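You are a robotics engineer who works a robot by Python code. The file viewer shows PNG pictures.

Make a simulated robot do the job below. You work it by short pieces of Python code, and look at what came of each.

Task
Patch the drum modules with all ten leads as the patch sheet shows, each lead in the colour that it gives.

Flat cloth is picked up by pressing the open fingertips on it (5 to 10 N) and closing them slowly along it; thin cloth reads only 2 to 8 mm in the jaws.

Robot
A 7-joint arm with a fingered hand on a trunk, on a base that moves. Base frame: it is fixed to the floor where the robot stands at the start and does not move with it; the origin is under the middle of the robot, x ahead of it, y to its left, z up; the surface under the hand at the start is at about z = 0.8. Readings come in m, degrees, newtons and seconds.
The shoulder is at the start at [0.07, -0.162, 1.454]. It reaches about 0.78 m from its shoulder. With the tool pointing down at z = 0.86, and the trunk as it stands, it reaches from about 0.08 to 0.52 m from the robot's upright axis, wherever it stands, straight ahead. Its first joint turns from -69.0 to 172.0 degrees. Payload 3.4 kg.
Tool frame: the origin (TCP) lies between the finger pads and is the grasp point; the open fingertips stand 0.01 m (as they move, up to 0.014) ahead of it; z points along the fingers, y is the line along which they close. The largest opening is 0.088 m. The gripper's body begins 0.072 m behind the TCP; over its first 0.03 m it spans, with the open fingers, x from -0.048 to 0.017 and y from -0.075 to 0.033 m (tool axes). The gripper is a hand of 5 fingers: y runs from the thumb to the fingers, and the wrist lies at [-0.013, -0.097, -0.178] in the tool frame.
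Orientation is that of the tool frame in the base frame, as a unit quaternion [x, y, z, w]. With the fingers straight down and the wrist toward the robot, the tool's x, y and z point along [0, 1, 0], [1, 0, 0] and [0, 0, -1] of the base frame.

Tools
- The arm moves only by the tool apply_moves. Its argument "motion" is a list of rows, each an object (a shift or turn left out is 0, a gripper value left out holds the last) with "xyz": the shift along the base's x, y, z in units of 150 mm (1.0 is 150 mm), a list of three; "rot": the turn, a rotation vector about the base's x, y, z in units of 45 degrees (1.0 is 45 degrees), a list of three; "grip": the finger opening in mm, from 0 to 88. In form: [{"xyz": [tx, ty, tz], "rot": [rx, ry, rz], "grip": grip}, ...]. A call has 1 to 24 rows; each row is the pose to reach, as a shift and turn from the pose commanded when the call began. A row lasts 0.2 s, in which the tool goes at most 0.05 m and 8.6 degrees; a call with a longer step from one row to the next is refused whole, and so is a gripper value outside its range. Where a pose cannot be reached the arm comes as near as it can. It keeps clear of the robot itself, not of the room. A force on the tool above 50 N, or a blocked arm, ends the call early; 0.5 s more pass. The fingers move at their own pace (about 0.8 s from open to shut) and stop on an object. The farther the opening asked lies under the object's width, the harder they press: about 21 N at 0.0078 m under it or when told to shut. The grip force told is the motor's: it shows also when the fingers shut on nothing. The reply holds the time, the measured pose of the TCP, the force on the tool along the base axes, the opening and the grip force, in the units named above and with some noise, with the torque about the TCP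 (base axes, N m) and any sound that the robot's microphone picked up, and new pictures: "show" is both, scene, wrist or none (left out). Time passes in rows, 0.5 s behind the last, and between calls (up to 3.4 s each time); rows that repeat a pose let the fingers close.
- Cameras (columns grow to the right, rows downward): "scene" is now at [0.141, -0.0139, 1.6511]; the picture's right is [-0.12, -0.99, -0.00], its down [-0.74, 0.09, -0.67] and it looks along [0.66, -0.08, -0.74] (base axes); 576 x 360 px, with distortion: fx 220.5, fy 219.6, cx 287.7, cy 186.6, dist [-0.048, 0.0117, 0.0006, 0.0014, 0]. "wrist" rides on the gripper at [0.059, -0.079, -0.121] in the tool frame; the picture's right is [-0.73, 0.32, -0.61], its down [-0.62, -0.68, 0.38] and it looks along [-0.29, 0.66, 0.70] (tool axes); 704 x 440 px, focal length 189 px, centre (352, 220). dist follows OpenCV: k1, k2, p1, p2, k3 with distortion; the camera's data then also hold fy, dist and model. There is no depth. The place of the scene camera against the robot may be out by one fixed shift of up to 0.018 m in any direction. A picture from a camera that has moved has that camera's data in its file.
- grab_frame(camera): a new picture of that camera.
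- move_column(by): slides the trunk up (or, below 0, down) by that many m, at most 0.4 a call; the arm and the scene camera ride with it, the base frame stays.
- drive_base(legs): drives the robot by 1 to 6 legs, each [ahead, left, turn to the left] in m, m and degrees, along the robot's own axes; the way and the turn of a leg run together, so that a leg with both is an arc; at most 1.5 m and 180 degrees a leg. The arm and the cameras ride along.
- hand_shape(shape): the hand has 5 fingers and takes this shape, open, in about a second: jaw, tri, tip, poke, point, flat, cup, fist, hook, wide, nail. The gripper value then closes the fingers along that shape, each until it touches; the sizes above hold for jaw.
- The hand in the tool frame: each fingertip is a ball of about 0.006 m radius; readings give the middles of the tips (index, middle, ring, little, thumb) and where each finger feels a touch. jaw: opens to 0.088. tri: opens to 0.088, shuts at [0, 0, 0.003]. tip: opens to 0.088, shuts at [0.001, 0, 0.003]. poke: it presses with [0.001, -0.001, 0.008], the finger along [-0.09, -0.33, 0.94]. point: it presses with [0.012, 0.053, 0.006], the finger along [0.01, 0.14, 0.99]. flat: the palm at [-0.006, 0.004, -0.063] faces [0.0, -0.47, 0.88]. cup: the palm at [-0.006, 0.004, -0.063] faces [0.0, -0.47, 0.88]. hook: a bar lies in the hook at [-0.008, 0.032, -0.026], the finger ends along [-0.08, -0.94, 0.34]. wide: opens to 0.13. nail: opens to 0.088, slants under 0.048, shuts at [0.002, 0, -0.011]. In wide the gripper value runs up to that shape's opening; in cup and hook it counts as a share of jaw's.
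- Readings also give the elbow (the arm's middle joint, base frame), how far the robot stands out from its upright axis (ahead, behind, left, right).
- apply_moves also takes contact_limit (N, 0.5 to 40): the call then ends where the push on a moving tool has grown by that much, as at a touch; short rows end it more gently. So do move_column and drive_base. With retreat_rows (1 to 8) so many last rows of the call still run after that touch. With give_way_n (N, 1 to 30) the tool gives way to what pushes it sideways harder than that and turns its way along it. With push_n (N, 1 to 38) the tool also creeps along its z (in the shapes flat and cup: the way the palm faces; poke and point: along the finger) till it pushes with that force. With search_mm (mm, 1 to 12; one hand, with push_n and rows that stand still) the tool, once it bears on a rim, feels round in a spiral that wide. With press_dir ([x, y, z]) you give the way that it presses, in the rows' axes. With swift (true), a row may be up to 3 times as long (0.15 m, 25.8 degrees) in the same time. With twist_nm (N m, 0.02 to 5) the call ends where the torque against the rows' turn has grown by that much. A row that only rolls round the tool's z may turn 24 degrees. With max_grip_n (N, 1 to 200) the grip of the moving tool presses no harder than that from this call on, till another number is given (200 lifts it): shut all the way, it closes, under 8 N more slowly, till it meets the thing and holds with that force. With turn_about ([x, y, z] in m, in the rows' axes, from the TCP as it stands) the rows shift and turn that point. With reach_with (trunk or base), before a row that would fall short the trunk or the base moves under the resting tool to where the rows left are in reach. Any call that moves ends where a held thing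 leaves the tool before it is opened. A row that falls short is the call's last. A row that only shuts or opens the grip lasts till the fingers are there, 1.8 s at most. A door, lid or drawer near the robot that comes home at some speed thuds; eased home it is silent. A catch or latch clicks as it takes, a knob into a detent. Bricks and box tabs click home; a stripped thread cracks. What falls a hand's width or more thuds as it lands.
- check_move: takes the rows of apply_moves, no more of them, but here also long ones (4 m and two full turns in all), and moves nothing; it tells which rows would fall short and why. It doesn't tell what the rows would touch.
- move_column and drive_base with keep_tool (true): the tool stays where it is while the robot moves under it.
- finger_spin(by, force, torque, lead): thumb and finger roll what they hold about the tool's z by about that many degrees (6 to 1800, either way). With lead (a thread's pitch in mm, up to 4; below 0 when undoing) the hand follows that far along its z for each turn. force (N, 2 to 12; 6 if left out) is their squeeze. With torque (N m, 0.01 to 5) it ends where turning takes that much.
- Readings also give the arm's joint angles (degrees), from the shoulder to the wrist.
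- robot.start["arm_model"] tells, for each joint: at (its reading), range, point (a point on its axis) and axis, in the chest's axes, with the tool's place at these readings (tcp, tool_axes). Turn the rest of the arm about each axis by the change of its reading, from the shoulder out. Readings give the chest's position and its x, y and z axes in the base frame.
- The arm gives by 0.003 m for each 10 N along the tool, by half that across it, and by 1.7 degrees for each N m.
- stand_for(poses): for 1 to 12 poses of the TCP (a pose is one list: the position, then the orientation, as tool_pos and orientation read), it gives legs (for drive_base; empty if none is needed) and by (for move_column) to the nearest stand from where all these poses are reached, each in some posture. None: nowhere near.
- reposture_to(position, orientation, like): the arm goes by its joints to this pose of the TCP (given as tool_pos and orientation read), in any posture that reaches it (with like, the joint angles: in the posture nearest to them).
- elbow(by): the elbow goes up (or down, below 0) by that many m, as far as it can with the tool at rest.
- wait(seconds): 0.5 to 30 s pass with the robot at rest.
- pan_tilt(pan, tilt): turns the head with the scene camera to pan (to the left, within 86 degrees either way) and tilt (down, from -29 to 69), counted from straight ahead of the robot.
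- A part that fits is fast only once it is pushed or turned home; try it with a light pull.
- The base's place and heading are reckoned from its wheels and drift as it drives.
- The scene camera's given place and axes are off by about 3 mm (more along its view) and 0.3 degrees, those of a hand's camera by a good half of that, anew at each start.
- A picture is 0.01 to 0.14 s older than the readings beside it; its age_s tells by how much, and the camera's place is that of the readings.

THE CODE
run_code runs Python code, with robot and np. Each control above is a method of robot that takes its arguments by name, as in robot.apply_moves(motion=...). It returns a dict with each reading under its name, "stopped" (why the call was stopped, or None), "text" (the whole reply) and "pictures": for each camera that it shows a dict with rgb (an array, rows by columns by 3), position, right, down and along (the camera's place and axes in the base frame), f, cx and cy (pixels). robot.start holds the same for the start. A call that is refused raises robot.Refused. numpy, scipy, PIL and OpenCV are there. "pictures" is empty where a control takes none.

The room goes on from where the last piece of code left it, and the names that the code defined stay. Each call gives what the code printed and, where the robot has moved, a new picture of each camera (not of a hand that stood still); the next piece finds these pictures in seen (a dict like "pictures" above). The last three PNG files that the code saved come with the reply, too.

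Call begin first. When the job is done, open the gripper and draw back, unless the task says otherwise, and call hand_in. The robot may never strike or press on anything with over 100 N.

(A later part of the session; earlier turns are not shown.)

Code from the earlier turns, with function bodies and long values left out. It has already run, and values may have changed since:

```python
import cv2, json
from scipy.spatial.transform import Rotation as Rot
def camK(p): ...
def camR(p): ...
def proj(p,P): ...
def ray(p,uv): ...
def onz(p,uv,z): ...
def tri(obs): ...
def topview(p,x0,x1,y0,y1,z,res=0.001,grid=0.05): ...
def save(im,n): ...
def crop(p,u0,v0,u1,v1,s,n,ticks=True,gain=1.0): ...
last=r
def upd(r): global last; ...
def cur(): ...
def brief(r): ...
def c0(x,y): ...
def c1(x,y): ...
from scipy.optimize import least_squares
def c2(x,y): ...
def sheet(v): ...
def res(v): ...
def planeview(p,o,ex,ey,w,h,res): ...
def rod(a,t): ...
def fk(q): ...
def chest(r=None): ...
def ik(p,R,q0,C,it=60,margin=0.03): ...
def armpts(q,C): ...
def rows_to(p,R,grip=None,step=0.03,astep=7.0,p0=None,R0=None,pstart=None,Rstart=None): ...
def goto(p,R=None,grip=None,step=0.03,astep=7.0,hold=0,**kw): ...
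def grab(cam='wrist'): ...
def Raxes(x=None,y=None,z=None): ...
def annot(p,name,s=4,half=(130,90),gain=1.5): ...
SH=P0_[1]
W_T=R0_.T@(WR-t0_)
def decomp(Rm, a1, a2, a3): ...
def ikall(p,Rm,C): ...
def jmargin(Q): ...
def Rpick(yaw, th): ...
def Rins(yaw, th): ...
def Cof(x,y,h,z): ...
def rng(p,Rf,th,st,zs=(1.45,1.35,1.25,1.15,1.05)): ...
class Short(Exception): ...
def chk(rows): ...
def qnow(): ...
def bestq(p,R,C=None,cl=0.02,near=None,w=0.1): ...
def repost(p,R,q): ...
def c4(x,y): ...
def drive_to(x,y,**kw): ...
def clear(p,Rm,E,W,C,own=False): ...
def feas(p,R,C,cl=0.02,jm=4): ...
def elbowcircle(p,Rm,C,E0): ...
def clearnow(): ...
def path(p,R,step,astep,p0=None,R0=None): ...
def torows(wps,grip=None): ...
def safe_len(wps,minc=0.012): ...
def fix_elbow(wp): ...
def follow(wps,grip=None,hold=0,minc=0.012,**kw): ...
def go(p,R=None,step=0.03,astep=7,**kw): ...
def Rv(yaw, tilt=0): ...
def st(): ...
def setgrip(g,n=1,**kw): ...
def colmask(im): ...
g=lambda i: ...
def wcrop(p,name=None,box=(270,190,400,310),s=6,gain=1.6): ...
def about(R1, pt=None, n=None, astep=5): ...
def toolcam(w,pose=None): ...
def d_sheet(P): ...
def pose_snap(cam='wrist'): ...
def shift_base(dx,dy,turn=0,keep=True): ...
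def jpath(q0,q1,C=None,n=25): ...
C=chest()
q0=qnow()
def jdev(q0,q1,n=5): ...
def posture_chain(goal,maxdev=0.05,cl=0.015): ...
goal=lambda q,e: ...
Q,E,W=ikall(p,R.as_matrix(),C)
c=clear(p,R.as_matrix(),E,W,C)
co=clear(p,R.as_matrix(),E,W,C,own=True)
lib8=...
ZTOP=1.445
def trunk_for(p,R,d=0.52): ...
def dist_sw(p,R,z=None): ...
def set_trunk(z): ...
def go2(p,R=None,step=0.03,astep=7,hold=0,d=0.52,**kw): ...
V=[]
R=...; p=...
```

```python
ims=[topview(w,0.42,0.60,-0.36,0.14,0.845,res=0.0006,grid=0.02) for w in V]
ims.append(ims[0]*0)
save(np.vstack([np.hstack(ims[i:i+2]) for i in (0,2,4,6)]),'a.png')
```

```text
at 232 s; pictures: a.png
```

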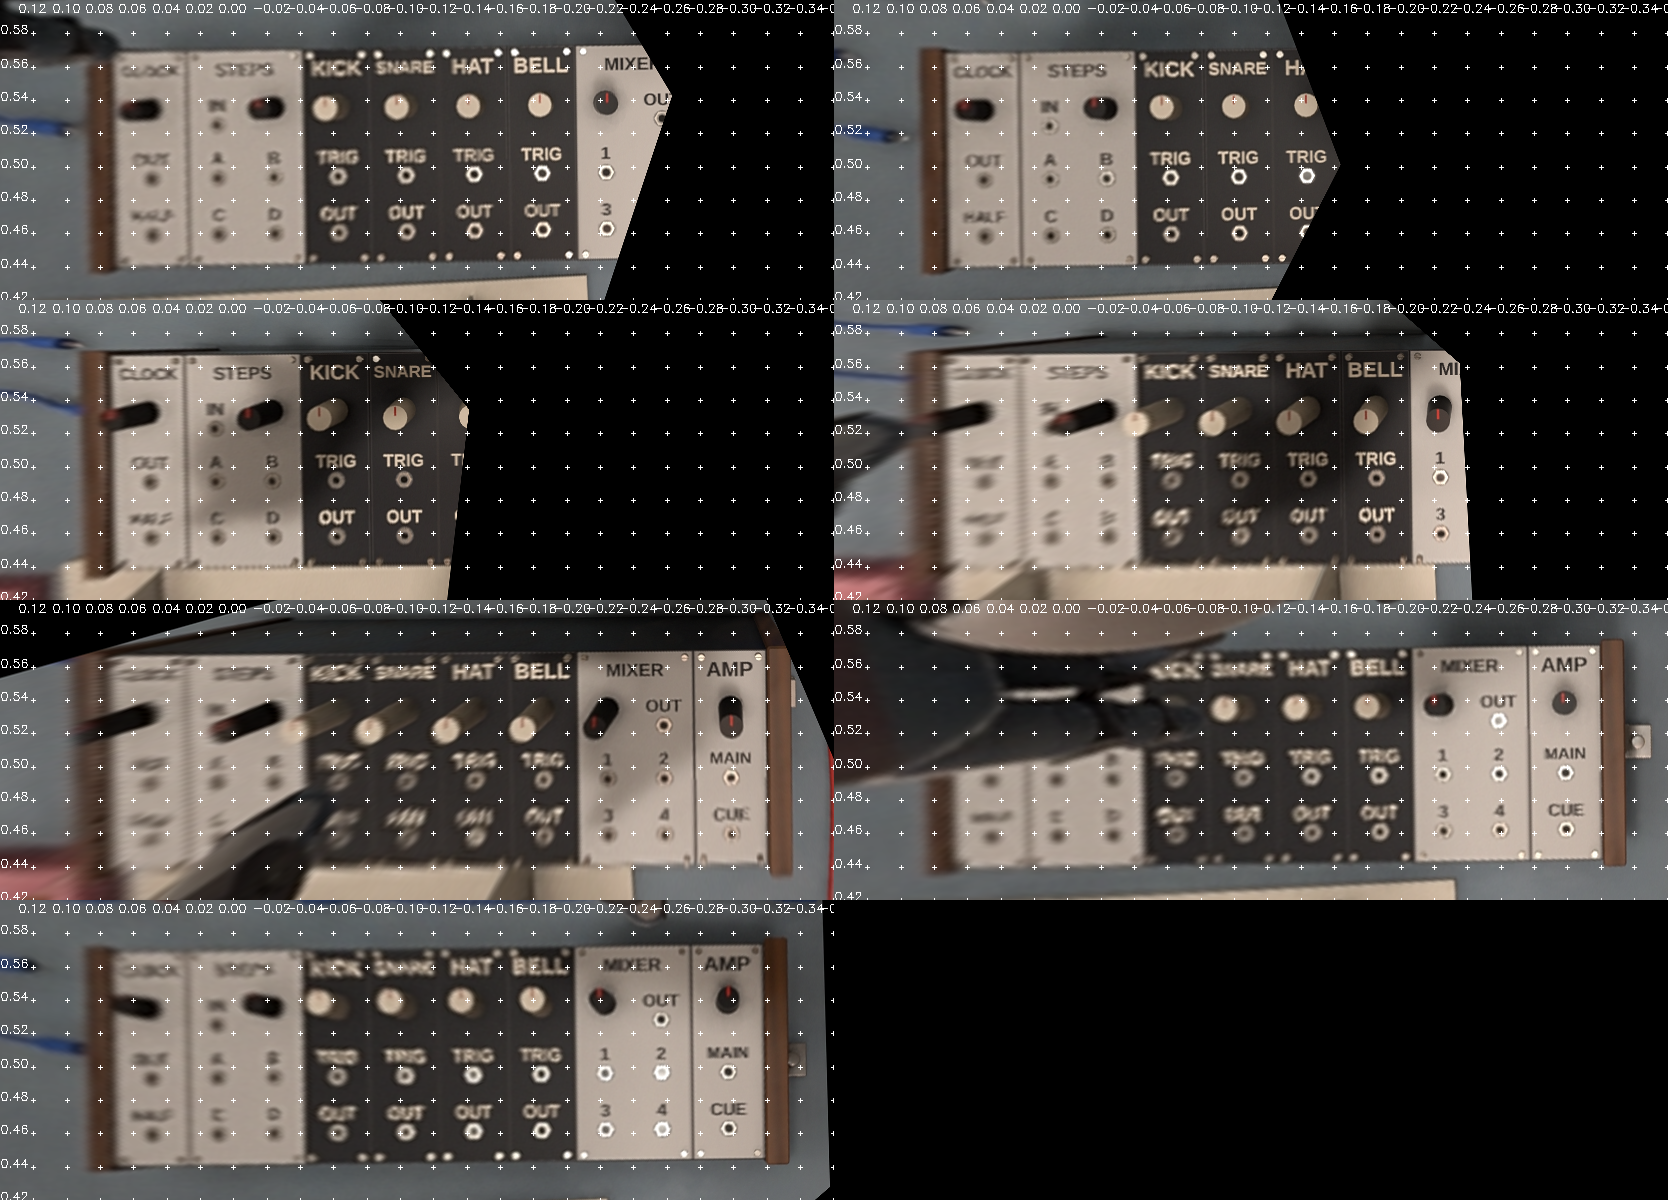

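```python
cols={'CLK':(0.049,1),'HALF':(0.049,0),'IN':(0.009,2),'A':(0.009,1),'C':(0.009,0),'B':(-0.025,1),'D':(-0.025,0),'KT':(-0.0625,1),'KO':(-0.0625,0),'ST':(-0.1035,1),'SO':(-0.1035,0),'HT':(-0.144,1),'HO':(-0.144,0),'BT':(-0.185,1),'BO':(-0.185,0),'M1':(-0.2235,1),'M3':(-0.2235,0),'M2':(-0.257,1),'M4':(-0.257,0),'MO':(-0.257,2),'MAIN':(-0.298,1),'CUE':(-0.298,0)}
JK={k:np.array([[0.4595,0.493,0.5245][r]-0.012*y,y,0.845]) for k,(y,r) in cols.items()}
lib9=r'''
from scipy.ndimage import map_coordinates, gaussian_filter
# hand mask (open tip shape) in the wrist picture
HANDPOLY=np.array([[704,185],[520,200],[415,172],[350,200],[338,240],[322,265],[302,315],[312,340],[420,295],[462,350],[495,440],[704,440]],np.int32)
def inhand(uv): return cv2.pointPolygonTest(HANDPOLY,(float(uv[0]),float(uv[1])),True)>-6
def find_jack(w,P,rng=0.004,res=0.0002):
    n=int((rng+0.0062)/res); g=np.arange(-n,n+1)*res
    X,Y=np.meshgrid(g,g,indexing='ij'); uv=proj(w,np.stack([P[0]+X.ravel(),P[1]+Y.ravel(),np.full(X.size,P[2])],1))
    if (uv[:,0]<1).any() or (uv[:,0]>702).any() or (uv[:,1]<1).any() or (uv[:,1]>438).any(): return None
    im=map_coordinates(w['rgb'].astype(float).mean(2),[uv[:,1],uv[:,0]],order=3).reshape(X.shape)
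    m=int(0.0052/res); gg=np.arange(-m,m+1)*res; rr=np.hypot(*np.meshgrid(gg,gg)); 
    bins=(rr/0.0004).astype(int); nb=int(0.0052/0.0004); k=int(rng/res)
    sc=np.zeros((2*k+1,2*k+1)); imf=im.astype(np.float32)
    tot=(bins<nb).astype(np.float32); N=tot.sum()
    cc=lambda ker:cv2.filter2D(imf,-1,ker)[n-k:n+k+1,n-k:n+k+1]
    S1=cc(tot); S2=cv2.filter2D(imf*imf,-1,tot)[n-k:n+k+1,n-k:n+k+1]
    B=sum(cc((bins==b).astype(np.float32))**2/(bins==b).sum() for b in range(nb))-S1**2/N
    T=S2-S1**2/N; sc=B*B/(T+1e-6)
    i,j=np.unravel_index(sc.argmax(),sc.shape)
    if min(i,j)==0 or max(i,j)==2*k: return None
    di=(sc[i+1,j]-sc[i-1,j])/(2*(2*sc[i,j]-sc[i+1,j]-sc[i-1,j])); dj=(sc[i,j+1]-sc[i,j-1])/(2*(2*sc[i,j]-sc[i,j+1]-sc[i,j-1]))
    Q=np.array([P[0]+(i+di-k)*res,P[1]+(j+dj-k)*res,P[2]])
    return proj(w,Q)[0],float(B[i,j]/T[i,j]),Q
'''
exec(lib9); open('lib9.py','w').write(lib9)
OBS=[]
for i,w in enumerate(V):
    s_=''
    for k,P in JK.items():
        d=np.linalg.norm(P-w['position']); el=(w['position'][2]-P[2])/d
        if d>0.36 or el<0.33 or inhand(proj(w,P)[0]): continue
        f=find_jack(w,P)
        if f and f[1]>0.45: OBS.append((i,k,f[0])); s_+=' %s(%.1f,%.1f)'%(k,*(1000*(f[2]-P)[:2]))
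    print(i,s_)
names=list(JK)
def corr_cam(w,v,dv=None):
    p,R=w['tool']; d=dict(w); Rm=R.as_matrix()
    d['position']=np.array(w['position'])+Rm@v[:3]; Rr=Rot.from_rotvec(Rm@v[3:6])
    if dv is not None: d['position']=d['position']+dv[:3]; Rr=Rot.from_rotvec(dv[3:])*Rr
    for k in ('right','down','along'): d[k]=Rr.apply(np.array(w[k],float))
    d['f']=w['f']*(1+v[6]); d['cx']=w['cx']+v[7]; d['cy']=w['cy']+v[8]
    return d
def unpack(x):
    xy=x[12:12+44].reshape(-1,2); z=x[9]+x[10]*(xy[:,0]-0.49)+x[11]*(xy[:,1]+0.12)
    return x[:9],np.c_[xy,z],x[56:].reshape(-1,6)
def resid(x):
    v,P,dv=unpack(x); cams=[corr_cam(w,v,dv[i]) for i,w in enumerate(V)]
    e=[(proj(cams[i],P[names.index(k)])[0]-uv)/0.3 for i,k,uv in OBS]
    return np.r_[np.concatenate(e),v[:3]/0.002,v[3:6]/0.004,v[6]/0.01,v[7:9]/1.0,(dv[:,:3]/0.0005).ravel(),(dv[:,3:]/0.002).ravel(),(P[:,:2]-np.array([JK[k][:2] for k in names])).ravel()/0.01]
x0=np.r_[np.zeros(9),0.845,0,0,np.array([JK[k][:2] for k in names]).ravel(),np.zeros(6*len(V))]
sol=least_squares(resid,x0,loss='soft_l1',x_scale='jac'); v,P,dv=unpack(sol.x)
print('mount',v,'plane',sol.x[9:12]); print(np.round(dv*1000,1)); e=sol.fun[:2*len(OBS)]*0.3; print('rms',e.std(),np.abs(e).max())
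for k,p_ in zip(names,P): print(k,p_,sum(o[1]==k for o in OBS))
```

```text
0  CLK(0.3,0.2) HALF(0.0,-0.3) IN(0.8,1.2) A(0.4,0.6) C(0.1,-0.0) B(0.6,0.9) D(0.2,0.3) KT(0.7,-0.1) KO(0.4,-0.7) ST(0.8,0.0) SO(0.5,-0.5) HT(1.0,-0.3) HO(0.7,-0.7) BT(1.1,-0.1) BO(0.8,-0.6) M1(1.2,0.0)
1  CLK(-0.2,1.4) HALF(-0.7,1.0) IN(0.2,2.1) A(-0.2,1.7) C(-0.7,1.2) B(-0.2,1.7) D(-0.5,1.3) KT(-0.1,0.7) KO(-0.4,0.3) ST(-0.0,0.8) SO(-0.4,0.4) HT(0.0,0.4)
2  CLK(-1.5,1.2) HALF(-1.5,0.6) IN(-1.4,2.6) A(-1.7,2.0) C(-2.0,1.2) B(-1.8,2.1) D(-2.0,1.5) KT(-1.7,1.1) KO(-2.0,0.6) ST(-1.8,1.3) SO(-1.9,0.9)
3  A(-1.4,1.0) C(-1.9,0.4) B(-1.6,1.0) D(-1.6,0.4) ST(-1.8,0.2) HT(-1.8,-0.2) HO(-2.1,-0.7) BT(-1.9,-0.2) BO(-2.2,-0.6) M1(-1.9,-0.1) M3(-2.3,-0.4)
4  HT(-2.7,-0.8) BT(-2.8,-0.9) M1(-3.0,-0.8) M3(-3.3,-1.2) M2(-3.0,-1.4) M4(-3.5,-1.7) MO(-2.5,-1.0) MAIN(-3.0,-0.4) CUE(-3.5,-0.8)
5  ST(-0.5,-2.1) SO(-0.6,-2.5) HT(-0.2,-2.2) HO(-0.5,-2.6) BT(-0.2,-1.8) BO(-0.5,-2.4) M1(-0.1,-1.6) M3(-0.5,-2.0) M2(-0.1,-1.9) M4(-0.4,-2.3) MO(0.3,-1.5) MAIN(0.0,-0.7) CUE(-0.3,-1.1)
6  B(0.6,1.2) D(0.4,0.7) KT(0.7,0.4) KO(0.4,0.0) ST(0.5,0.6) SO(0.2,0.2) HT(0.6,0.3) HO(0.2,-0.1) BT(0.6,0.5) BO(0.3,0.1) M1(0.6,0.7) M3(0.3,0.3) M2(0.7,0.1) M4(0.2,-0.2) MO(1.0,0.6) MAIN(0.6,1.3) CUE(0.2,0.9)
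mount [ 0.0009 -0.002  -0.0017 -0.0017  0.0007  0.0003  0.0006 -0.0652 -0.3479] plane [ 0.8453  0.0033 -0.0015]
[[-0.5  0.2 -0.  -0.1  1.6 -1.4]
 [ 0.2  0.1 -0.   0.  -0.6 -0.1]
 [ 0.2 -0.4  0.1 -0.   0.1 -0.3]
 [-0.1  0.2 -0.1 -0.   0.   0.6]
 [ 0.2  0.  -0.2  0.  -0.9  0.2]
 [-0.1  0.6  0.1  1.6  0.3 -0.8]
 [ 0.  -0.9  0.1 -1.1 -0.1  1.3]]
rms 0.041745247047096784 0.14092673333237826
CLK [0.4921 0.0492 0.8451] 3
HALF [0.458 0.049 0.845] 3
IN [0.5246 0.0097 0.8453] 3
A [0.4925 0.0094 0.8452] 4
C [0.4584 0.009  0.845 ] 4
B [ 0.4929 -0.0248  0.8452] 5
D [ 0.4589 -0.0252  0.8451] 5
KT [ 0.4934 -0.0636  0.8453] 4
KO [ 0.4594 -0.0639  0.8452] 4
ST [ 0.4939 -0.1046  0.8453] 6
SO [ 0.4599 -0.105   0.8452] 5
HT [ 0.4944 -0.1457  0.8454] 6
HO [ 0.4604 -0.1461  0.8453] 4
BT [ 0.495  -0.1868  0.8455] 5
BO [ 0.4609 -0.1872  0.8453] 4
M1 [ 0.4955 -0.2253  0.8455] 5
M3 [ 0.4614 -0.2257  0.8454] 4
M2 [ 0.4959 -0.2594  0.8456] 3
M4 [ 0.4617 -0.2597  0.8455] 3
MO [ 0.5279 -0.2591  0.8457] 3
MAIN [ 0.4963 -0.2994  0.8456] 3
CUE [ 0.4623 -0.2998  0.8455] 3
at 232 s; pictures: none, as the robot has not moved
```

```python
JK={k:P[i].copy() for i,k in enumerate(names)}; MOUNT=v.copy()
tcs=[toolcam(corr_cam(w,MOUNT),w['tool']) for w in V]
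TC={k:np.mean([t[k] for t in tcs],0) for k in ('position','right','down','along','f','cx','cy')}
print(TC)
lib10=r'''
def mkcam(rgb,p,R):
    d={'rgb':rgb,'f':float(TC['f']),'cx':float(TC['cx']),'cy':float(TC['cy']),'position':p+R.apply(TC['position']),'tool':(p,R)}
    for k in ('right','down','along'): d[k]=R.apply(TC[k])
    return d
def snap(wait=0.5,n=1):
    if wait: upd(robot.wait(seconds=wait))
    ws=[grab('wrist') for _ in range(n)]
    rgb=np.mean([w['rgb'].astype(float) for w in ws],0).round().astype(np.uint8)
    d=mkcam(rgb,*cur()); d['tips']=np.array(last['fingertips']); return d
def tcam(w): return mkcam(w['rgb'],np.zeros(3),Rot.identity())
def chroma(rgb,col):
    f=rgb.astype(float); R_,G_,B_=f[...,0],f[...,1],f[...,2]; s=f.sum(-1)+12
    if col=='r': v=(R_-G_-0.5*np.maximum(G_-B_,0)*2)/s; lo,hi=0.08,0.38
    elif col=='b': v=(B_-R_)/s; lo,hi=0.13,0.28
    else: v=(G_-B_-0.25*np.abs(R_-G_))/s; lo,hi=0.055,0.17
    return np.clip((v-lo)/(hi-lo),0,1)
PL={'r':0.0048,'L':0.024,'pin':0.014,'t':0.012,'r1':0.004,'r2':0.0026}
ANG=np.linspace(0,2*np.pi,20,endpoint=False)
def ring(c,a,r):
    e1=np.cross(a,[0.3,0.5,0.81]); e1/=np.linalg.norm(e1); e2=np.cross(a,e1)
    return c+r*(np.cos(ANG)[:,None]*e1+np.sin(ANG)[:,None]*e2)
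def plug_hulls(w,F,a):
    # F: centre of the body's front face, a: toward the pin
    parts=[(0,PL['r'],-PL['L'],PL['r']),(-PL['L'],PL['r1'],-PL['L']-PL['t'],PL['r2']),(0,0.00175,PL['pin'],0.0016)]
    return [cv2.convexHull(proj(w,np.vstack([ring(F+a*s0,a,r0),ring(F+a*s1,a,r1)])).astype(np.float32)).reshape(-1,2) for s0,r0,s1,r1 in parts]
def sdist(h,U):
    e=np.roll(h,-1,0)-h; L=np.linalg.norm(e,axis=1); k=L>1e-6; n=np.c_[e[k,1],-e[k,0]]/L[k,None]
    if ((h.mean(0)-h[k])*n).sum(1).mean()>0: n=-n
    return (U@n.T-(h[k]*n).sum(1)).max(1)
def plug_px(w,F,a,col,pad=5,mask=None):
    hs=plug_hulls(w,F,a); al=np.vstack(hs[:2]); lo=np.maximum(np.floor(al.min(0)-pad),0).astype(int); hi=np.minimum(np.ceil(al.max(0)+pad),[703,439]).astype(int)
    U=np.stack(np.meshgrid(np.arange(lo[0],hi[0]+1),np.arange(lo[1],hi[1]+1)),-1).reshape(-1,2)
    k=np.minimum(sdist(hs[0],U),sdist(hs[1],U)+1)<pad
    uvb=proj(w,[F-a*(PL['L']+PL['t']*0.8),F]); dv=uvb[1]-uvb[0]; k&=((U-uvb[0])@dv>0)
    if mask is not None: k&=~mask[U[:,1],U[:,0]]
    U=U[k]; return U.astype(float),chroma(w['rgb'][U[:,1],U[:,0]],col)
def plug_res(w,F,a,U,c,soft=0.45):
    hs=plug_hulls(w,F,a); d=np.minimum(sdist(hs[0],U),sdist(hs[1],U))
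    m=1/(1+np.exp(np.clip(d/soft,-30,30)))
    return m-c
def adir(yaw,pitch=0): return np.array([np.cos(np.radians(yaw))*np.cos(np.radians(pitch)),np.sin(np.radians(yaw))*np.cos(np.radians(pitch)),np.sin(np.radians(pitch))])
def fit_lying(ws,F0,yaw0,col,z=0.8048,free=False,masks=None,rng=0.012):
    if isinstance(ws,dict): ws=[ws]
    masks=masks or [None]*len(ws)
    x=np.array([F0[0]*1000,F0[1]*1000,yaw0,z*1000,0.]); 
    un=lambda x:(np.array([x[0],x[1],x[3]])/1000,adir(x[2],x[4]))
    if rng:
        w=ws[0]; ch=cv2.GaussianBlur(chroma(w['rgb'],col).astype(np.float32),(0,0),0.7); best=None
        g=np.arange(-rng,rng+1e-6,0.0015); D=np.stack(np.meshgrid(g,g,[0]),-1).reshape(-1,3)
        for dy in np.arange(-40,41,8):
            a=adir(yaw0+dy); b=np.array([-a[1],a[0],0])
            pin_=[-a*s+b*t for s in (0.003,0.009,0.015,0.021) for t in (-0.0028,0,0.0028)]
            out_=[a*0.008+b*t for t in (-0.003,0,0.003)]+[-a*s+b*t for s in (0.005,0.02) for t in (-0.01,0.01)]
            Pn=np.array(pin_+out_); wt=np.r_[np.ones(12),-np.ones(3)*1.5,-np.ones(4)*0.7]
            uv=proj(w,(np.r_[F0[:2],z]+D[:,None]+Pn).reshape(-1,3))
            sc=map_coordinates(ch,[uv[:,1],uv[:,0]],order=1).reshape(len(D),-1)@wt; i=sc.argmax()
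            if best is None or sc[i]>best[0]: best=(sc[i],F0[0]+D[i,0],F0[1]+D[i,1],yaw0+dy)
        x[:3]=best[1]*1000,best[2]*1000,best[3]
    for soft in (1.0,0.5):
        px=[plug_px(w,*un(x),col,mask=m) for w,m in zip(ws,masks)]; n=5 if free else 3
        def f(y):
            xx=np.r_[y,x[n:]]; return np.concatenate([plug_res(w,*un(xx),U,c,soft) for w,(U,c) in zip(ws,px)])
        s=least_squares(f,x[:n],diff_step=None,x_scale=[1,1,3,1,3][:n],jac=lambda y:np.stack([(f(y+np.eye(n)[i]*0.1)-f(y-np.eye(n)[i]*0.1))/0.2 for i in range(n)],1),max_nfev=15)
        x[:n]=s.x
    F,a=un(x); return F,x[2],x[4],float(np.sqrt(np.mean(s.fun**2)))
def show_plug(w,F,a,s=8,half=40,gain=1.5,marks=()):
    c=proj(w,F-a*0.008)[0]; u0,v0=round(c[0]-half),round(c[1]-half)
    im=crop(w,u0,v0,u0+2*half,v0+2*half,s,None,gain=gain,ticks=False)
    for h in plug_hulls(w,F,a): cv2.polylines(im,[((h-[u0,v0])*s).astype(np.int32)],True,(0,255,0),1)
    for m in marks:
        uv=(proj(w,m)[0]-[u0,v0])*s; cv2.drawMarker(im,(int(uv[0]),int(uv[1])),(255,0,255),cv2.MARKER_CROSS,12,1)
    return im
'''
exec(lib10); open('lib10.py','w').write(lib10)
setgrip(24)
go2([0.45,-0.33,0.96],Rv(85,5)); st()
go2([0.30,-0.39,0.90],Rpick(180,75)); st()
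w=snap()
save(np.clip(topview(w,0.15,0.5,-0.48,-0.28,0.805,res=0.0004,grid=0.02)*1.4,0,255).astype(np.uint8),'a.png')
```

```text
{'position': array([ 0.0609, -0.0808, -0.1224]), 'right': array([-0.7259,  0.3226, -0.6075]), 'down': array([-0.6238, -0.6809,  0.3838]), 'along': array([-0.2898,  0.6575,  0.6955]), 'f': np.float64(188.81002941080095), 'cx': np.float64(351.93479120686436), 'cy': np.float64(219.65208430745977)}
t 235.3 p [0.4491, -0.3303, 0.9578] F [-0.6, -0.2, -0.1] grip 0.0234 0.1 J [-39.7, 10.7, 9.7, 119.2, -21.9, -54.6, 60.5] elb [0.6103, -0.6411, 1.198] chest z 1.4469 clr 0.125 
t 237.5 p [0.3001, -0.3896, 0.9001] F [-0.1, -0.1, 1.1] grip 0.0234 0.0 J [-28.1, 12.9, -15.2, 105.0, -31.4, -49.7, 84.9] elb [0.5721, -0.6021, 1.1645] chest z 1.4454 clr 0.135
at 238 s; pictures: scene, wrist, a.png
```

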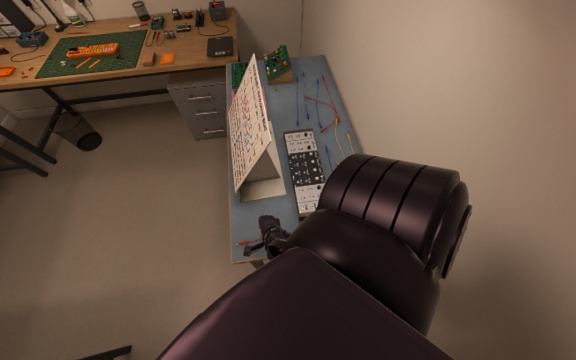

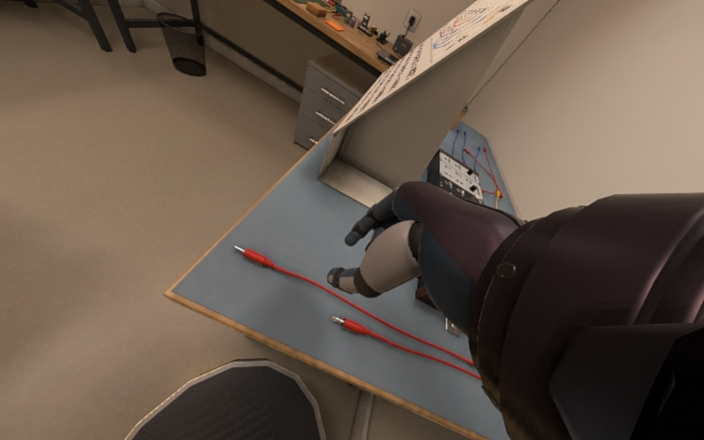

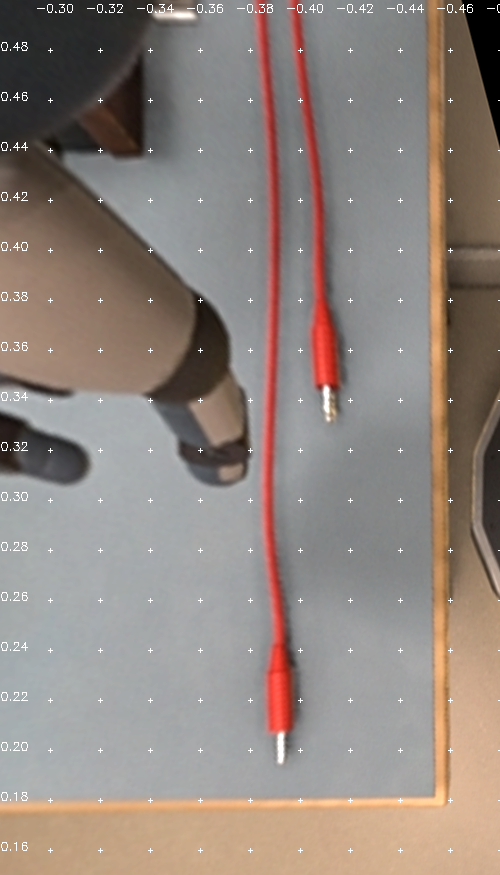

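```python
def nudge(dp=(0,0,0),dr=(0,0,0),n=1,hold=0,**kw):
    dp=np.array(dp,float); dr=np.array(dr,float)
    rows=[{'xyz':(dp*i/n/0.15).tolist(),'rot':(dr*i/n/np.radians(45)).tolist()} for i in range(1,n+1)]
    rows+=[rows[-1]]*hold
    return upd(robot.apply_moves(motion=rows,**kw))
def settle(p,R,tol=0.0005,it=3,pt=np.zeros(3)):
    for i in range(it):
        upd(robot.wait(seconds=0.5)); p0,R0=cur(); e=(p+R.apply(pt))-(p0+R0.apply(pt)); er=(R*R0.inv()).as_rotvec()
        if np.linalg.norm(e)<tol and np.linalg.norm(er)<0.012: break
        nudge(p-p0,er)
    return e
F,yaw,_,rms=fit_lying(w,[0.2075,-0.392],180,'r'); print(F,yaw,rms); i1=show_plug(w,F,adir(yaw))
TH=55; R=Rpick(yaw,TH); a=adir(yaw)
go2(F-a*0.04+[0,0,0.03],R); w2=snap()
F,yaw,_,rms=fit_lying(w2,F,yaw,'r',rng=0); print(F,yaw,rms); i2=show_plug(w2,F,adir(yaw))
print(fit_lying([w,w2],F,yaw,'r',rng=0,free=True))
R=Rpick(yaw,TH); a=adir(yaw); c=F-a*0.016; pt=c-R.apply([0,0,0.003])
go2(pt+[0,0,0.012],R); print(settle(pt+[0,0,0.008],R)); st(); w3=snap()
i3=show_plug(w3,F,a,marks=[cur()[0]+cur()[1].apply(t) for t in w3['tips'][[0,4]]])
save(np.hstack([i1,i2,i3]),'a.png')
```

```text
[ 0.2089 -0.3919  0.8048] 180.87905375845992 0.08239606537755889
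[ 0.2083 -0.3931  0.8048] 182.73285671196638 0.2438694045652692
(array([ 0.2066, -0.389 ,  0.7962]), np.float64(177.28486264266527), np.float64(-11.026991323556821), 0.0927293888595085)
[-0.0005  0.0008 -0.0009]
t 243.2 p [0.2256, -0.3922, 0.816] F [0.4, -0.6, -0.9] grip 0.0234 0.1 J [-15.8, -3.6, 1.0, 66.5, -65.4, -3.6, 113.4] elb [0.4723, -0.614, 1.1401] chest z 1.4461 clr 0.077
at 244 s; pictures: scene, wrist, a.png
```

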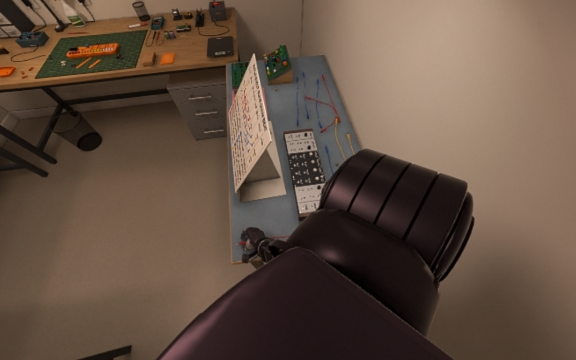

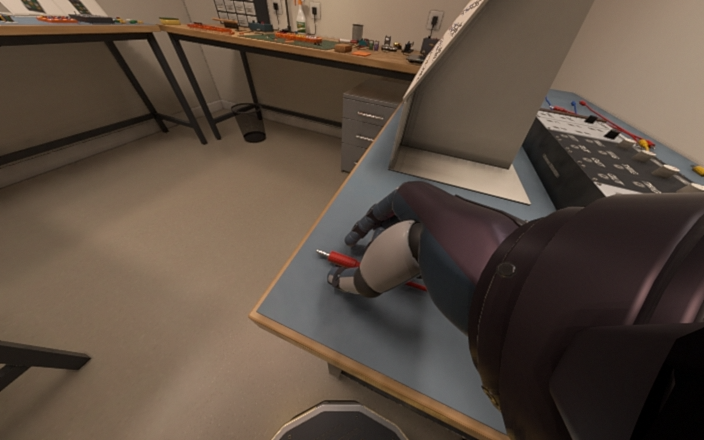

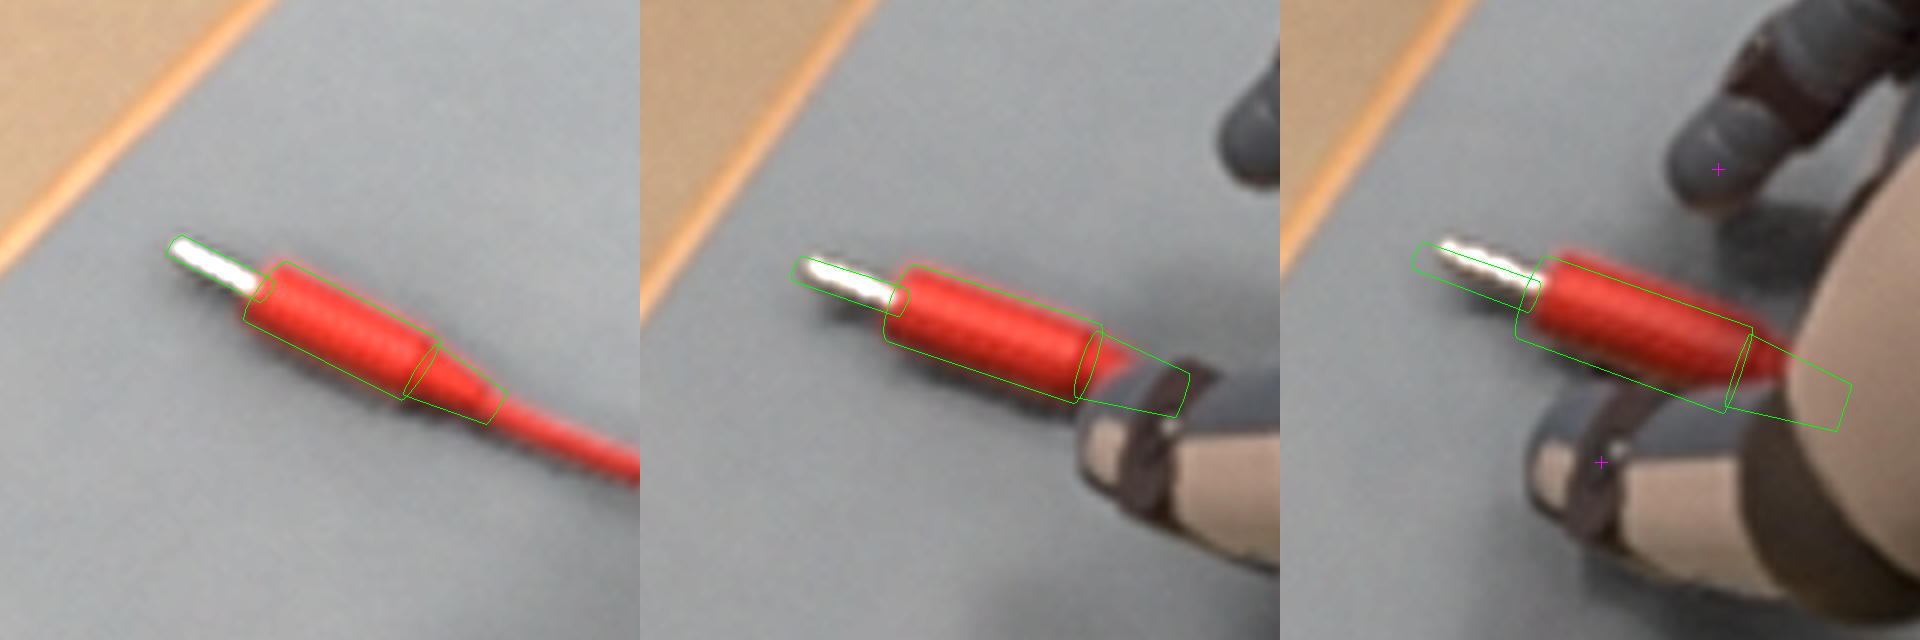

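```python
def tinfo(r=None):
    r=r or last; t=r.get('touch')
    print('  p',r['tool_pos'],'F',r.get('mean force',r['force']),'w',r['grip_width'],r['grasp_force'],'tips',r['fingertips'][0],r['fingertips'][4],'touch',t,r['stopped'] or '')
nudge([0.0005,0.001,0])
r=nudge([0,0,-0.006],n=3,contact_limit=2.5); tinfo()
r=upd(robot.apply_moves(motion=[{}]*6,push_n=5,press_dir=[0,0,-1])); tinfo()
r=upd(robot.apply_moves(motion=[{'grip':0}]*4,push_n=5,press_dir=[0,0,-1],max_grip_n=10)); tinfo()
r=upd(robot.wait(seconds=0.5)); tinfo()
i1=wcrop(grab(),box=(290,215,370,290),s=9)
r=nudge([0,0,0.02],n=5,hold=3); tinfo()
w=snap(); i2=wcrop(w,box=(290,215,370,290),s=9); tinfo()
save(np.hstack([i1,i2]),'a.png')
```

```text
p [0.2248, -0.391, 0.8099] F [0.3, -0.2, 0.8] w 0.0236 0.1 tips [0.0009, 0.018, 0.0034] [0.0014, -0.0184, 0.0029] touch [None, None, None, None, [-0.0034, -0.02, 0.0102]] stopped in row 3: the force on the tool changed by as much as was asked; the commanded pose now lies on the row's line, as far along as the tool got
  p [0.2237, -0.3898, 0.8103] F [0.48, 0.2, 4.08] w 0.0216 0.1 tips [0.0002, 0.0155, 0.0028] [0.0014, -0.0171, 0.0019] touch [[-0.0045, 0.0163, 0.0095], None, None, None, [-0.0034, -0.0181, 0.0089]] 
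  p [0.2239, -0.3897, 0.8101] F [0.22, -0.21, 4.79] w 0.0072 7.3 tips [0.0017, 0.0077, 0.0027] [0.0026, -0.0085, 0.002] touch [[0.0014, 0.005, 0.0046], None, None, None, [0.0009, -0.0045, 0.0034]] 
  p [0.2239, -0.3895, 0.8103] F [-0.58, -0.19, 2.64] w 0.0065 9.3 tips [0.0009, 0.0085, 0.0036] [0.001, -0.0088, 0.0026] touch [[0.0001, 0.0039, 0.0044], None, None, None, [0.0001, -0.0051, 0.0038]] 
  p [0.2238, -0.3905, 0.8211] F [0.4, -1.0, -0.4] w 0.0001 5.6 tips [0.0015, 0.0041, 0.0035] [0.0006, -0.0044, 0.0032] touch None stopped in row 5: the held thing left the tool; the commanded pose is now the measured one
  p [0.2251, -0.39, 0.8212] F [0.29, -0.31, 0.41] w 0.0001 5.3 tips [0.004, 0.0012, 0.0031] [-0.0026, -0.0014, 0.0013] touch None
at 253 s; pictures: scene, wrist, a.png
```

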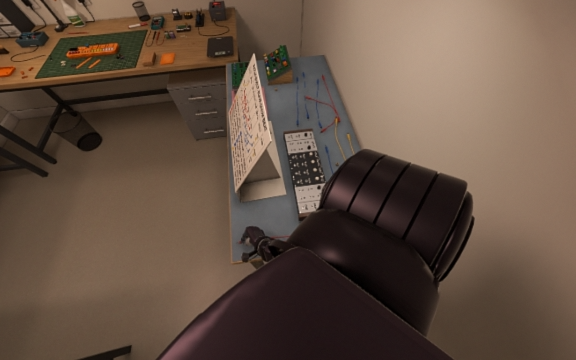

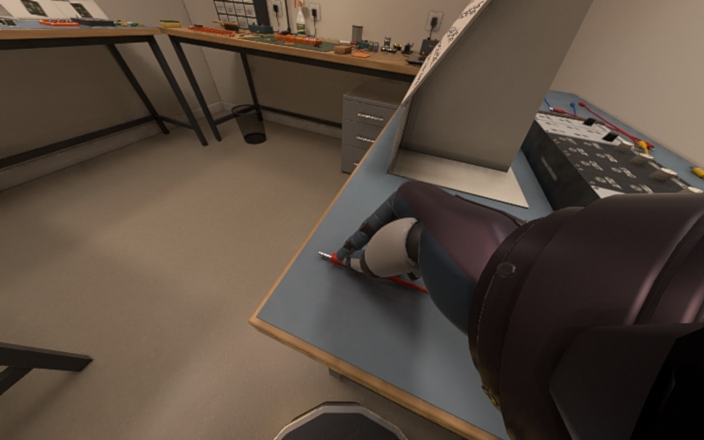

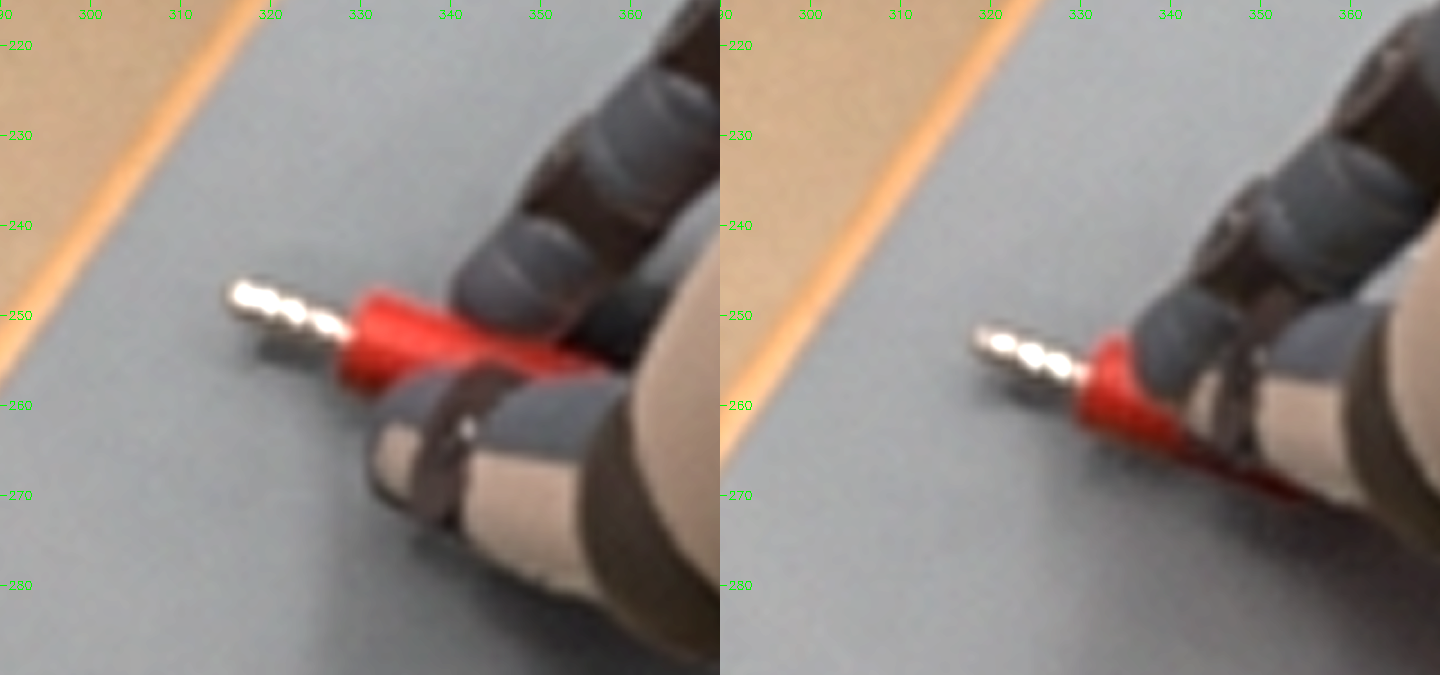

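```python
lib11=r'''
def handmask(poly=None):
    m=np.zeros((440,704),np.uint8)
    cv2.fillPoly(m,[np.array([[704,190],[520,210],[415,178],[395,188],[360,213],[343,238],[347,249],[357,247],[366,236],[372,236],[362,256],[357,266],[335,265],[326,274],[330,288],[350,295],[372,301],[420,284],[465,345],[495,440],[704,440]],np.int32)],1)
    return m>0
HM=handmask()
def look_plug(F,yaw,col,th=75,back=0.05,up=0.035,free=False,rng=0.012,**kw):
    a=adir(yaw); go2(np.r_[F[:2],0.8048]-a*back+[0,0,up],Rpick(yaw,th),**kw); w=snap()
    F,yaw,pit,rms=fit_lying(w,F,yaw,col,masks=[HM],rng=rng); print('  plug',F,'yaw %.1f rms %.2f'%(yaw,rms))
    return F,yaw,w
'''
exec(lib11); open('lib11.py','w').write(lib11)
setgrip(24); nudge([0,0,0.03],n=2)
upd(robot.hand_shape(shape='nail')); setgrip(22); tinfo()
F,yaw,w=look_plug(F,yaw,'r',th=65,back=0.055,up=0.025); i1=show_plug(w,F,adir(yaw),s=6)
R=Rpick(yaw,65); a=adir(yaw); c=F-a*0.016; tp=np.array(last['fingertips'])[[0,4]].mean(0); pt=c-R.apply([0.002,0,-0.010])
go2(pt+[0,0,0.012],R); settle(pt+[0,0,0.008],R); tinfo()
r=nudge([0,0,-0.010],n=5,contact_limit=2.5); tinfo()
r=upd(robot.apply_moves(motion=[{}]*4,push_n=3,press_dir=[0,0,-1])); tinfo()
i2=wcrop(grab(),box=(300,215,380,295),s=6)
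r=upd(robot.apply_moves(motion=[{'grip':0}]*4,push_n=3,press_dir=[0,0,-1],max_grip_n=6)); tinfo()
i3=wcrop(grab(),box=(300,215,380,295),s=6)
r=nudge([0,0,0.02],n=4,hold=3); tinfo()
w=snap(); i4=wcrop(w,box=(300,215,380,295),s=6); tinfo()
save(np.vstack([np.hstack([i1,i2]),np.hstack([i3,i4])]),'a.png')
```

```text
p [0.2254, -0.3885, 0.8499] F [0.1, -0.09, -0.01] w 0.0223 0.1 tips [0.0019, 0.017, -0.0103] [0.0009, -0.0181, -0.0128] touch None 
  plug [ 0.2096 -0.3878  0.8048] yaw 180.7 rms 0.09
  p [0.2213, -0.3871, 0.8026] F [-0.1, 0.4, -0.5] w 0.0227 0.0 tips [0.002, 0.0165, -0.0114] [0.0009, -0.0181, -0.0128] touch None 
  p [0.2226, -0.3877, 0.796] F [0.5, 0.7, 1.8] w 0.022 0.0 tips [0.0023, 0.0164, -0.01] [0.0025, -0.0175, -0.0109] touch [[-0.0018, 0.0118, -0.0048], None, None, None, [-0.0021, -0.0162, -0.005]] stopped in row 5: the force on the tool changed by as much as was asked; the commanded pose now lies on the row's line, as far along as the tool got
  p [0.2226, -0.3879, 0.7958] F [-0.2, 0.22, 1.8] w 0.0228 0.0 tips [0.001, 0.0176, -0.0103] [0.002, -0.0179, -0.0122] touch [[-0.0021, 0.0137, -0.0047], None, None, None, [-0.0018, -0.0196, -0.0046]] 
  p [0.2221, -0.386, 0.796] F [-0.03, -0.01, 2.7] w 0.0044 5.8 tips [0.0033, 0.0044, -0.0109] [0.0014, -0.0133, -0.0115] touch [[0.0026, 0.001, -0.0098], None, None, None, [0.0006, -0.0084, -0.0093]] 
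  p [0.2216, -0.3876, 0.8149] F [-0.11, -0.25, -0.02] w 0.0032 3.0 tips [0.0026, 0.0053, -0.0097] [0.0029, -0.0125, -0.0119] touch [[0.0022, 0.0005, -0.0097], None, None, None, [0.0021, -0.0087, -0.0102]] 
  p [0.2216, -0.3875, 0.8149] F [0.41, 0.2, 0.11] w 0.0032 3.0 tips [0.0026, 0.0053, -0.0097] [0.0029, -0.0125, -0.0119] touch [[0.0031, 0.0019, -0.0092], None, None, None, [0.0021, -0.009, -0.0104]]
at 272 s; pictures: scene, wrist, a.png
```

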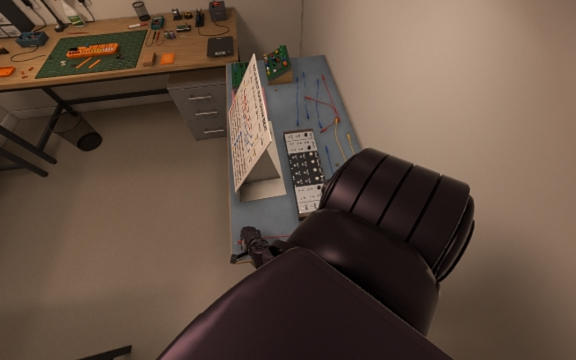

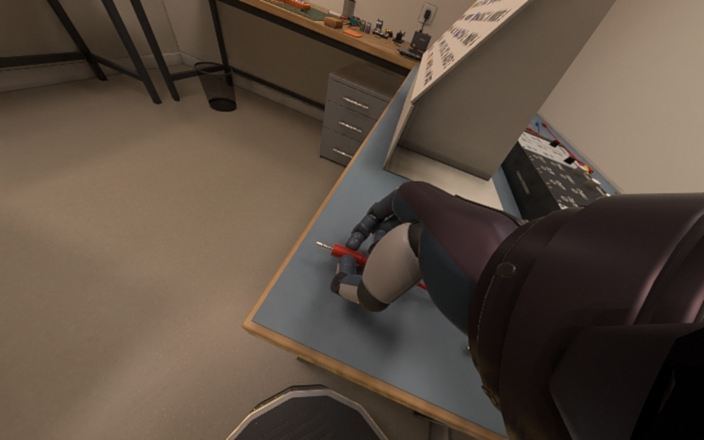

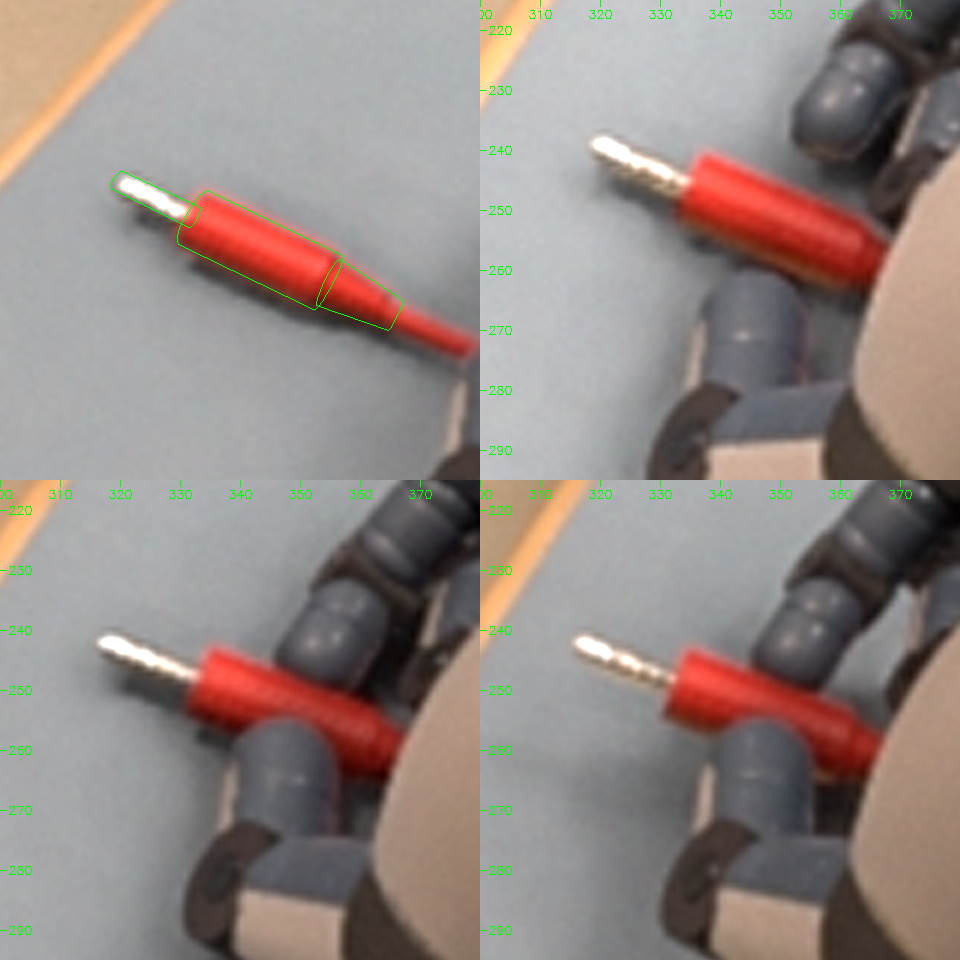

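```python
ims=[]
for g in (8,12):
    r=upd(robot.apply_moves(motion=[{'grip':0}]*5,max_grip_n=g)); tinfo(); ims.append(wcrop(grab(),box=(300,215,380,295),s=6))
p,R=cur()
r=go2(p+[0.03,0.02,0.10],R,hold=3); tinfo(); w=snap(); ims.append(wcrop(w,box=(300,215,380,295),s=6))
save(np.hstack(ims),'a.png')
r=upd(robot.pan_tilt(pan=-10,tilt=69)); crop(r['pictures']['scene'],240,150,440,300,6,'b.png',gain=1.5)
```

```text
p [0.2216, -0.3875, 0.8149] F [0.05, -0.22, -0.42] w 0.0043 3.2 tips [0.004, 0.0047, -0.0114] [0.0018, -0.0126, -0.0114] touch [[0.0032, 0.0015, -0.0085], None, None, None, [0.0017, -0.0086, -0.0095]] 
  p [0.2215, -0.3876, 0.8149] F [0.36, 0.15, -0.17] w 0.0026 5.6 tips [0.0033, 0.0038, -0.0101] [0.0018, -0.0126, -0.0114] touch [[0.0022, 0.0015, -0.0081], None, None, None, [0.002, -0.0093, -0.0089]] 
  p [0.2521, -0.3675, 0.9139] F [0.24, -0.12, 0.59] w 0.002 5.2 tips [0.0041, 0.0039, -0.0105] [0.0024, -0.0132, -0.0105] touch [[0.0033, 0.0006, -0.0087], None, None, None, [0.0032, -0.0096, -0.0086]]
at 280 s; pictures: scene, wrist, a.png, b.png
```

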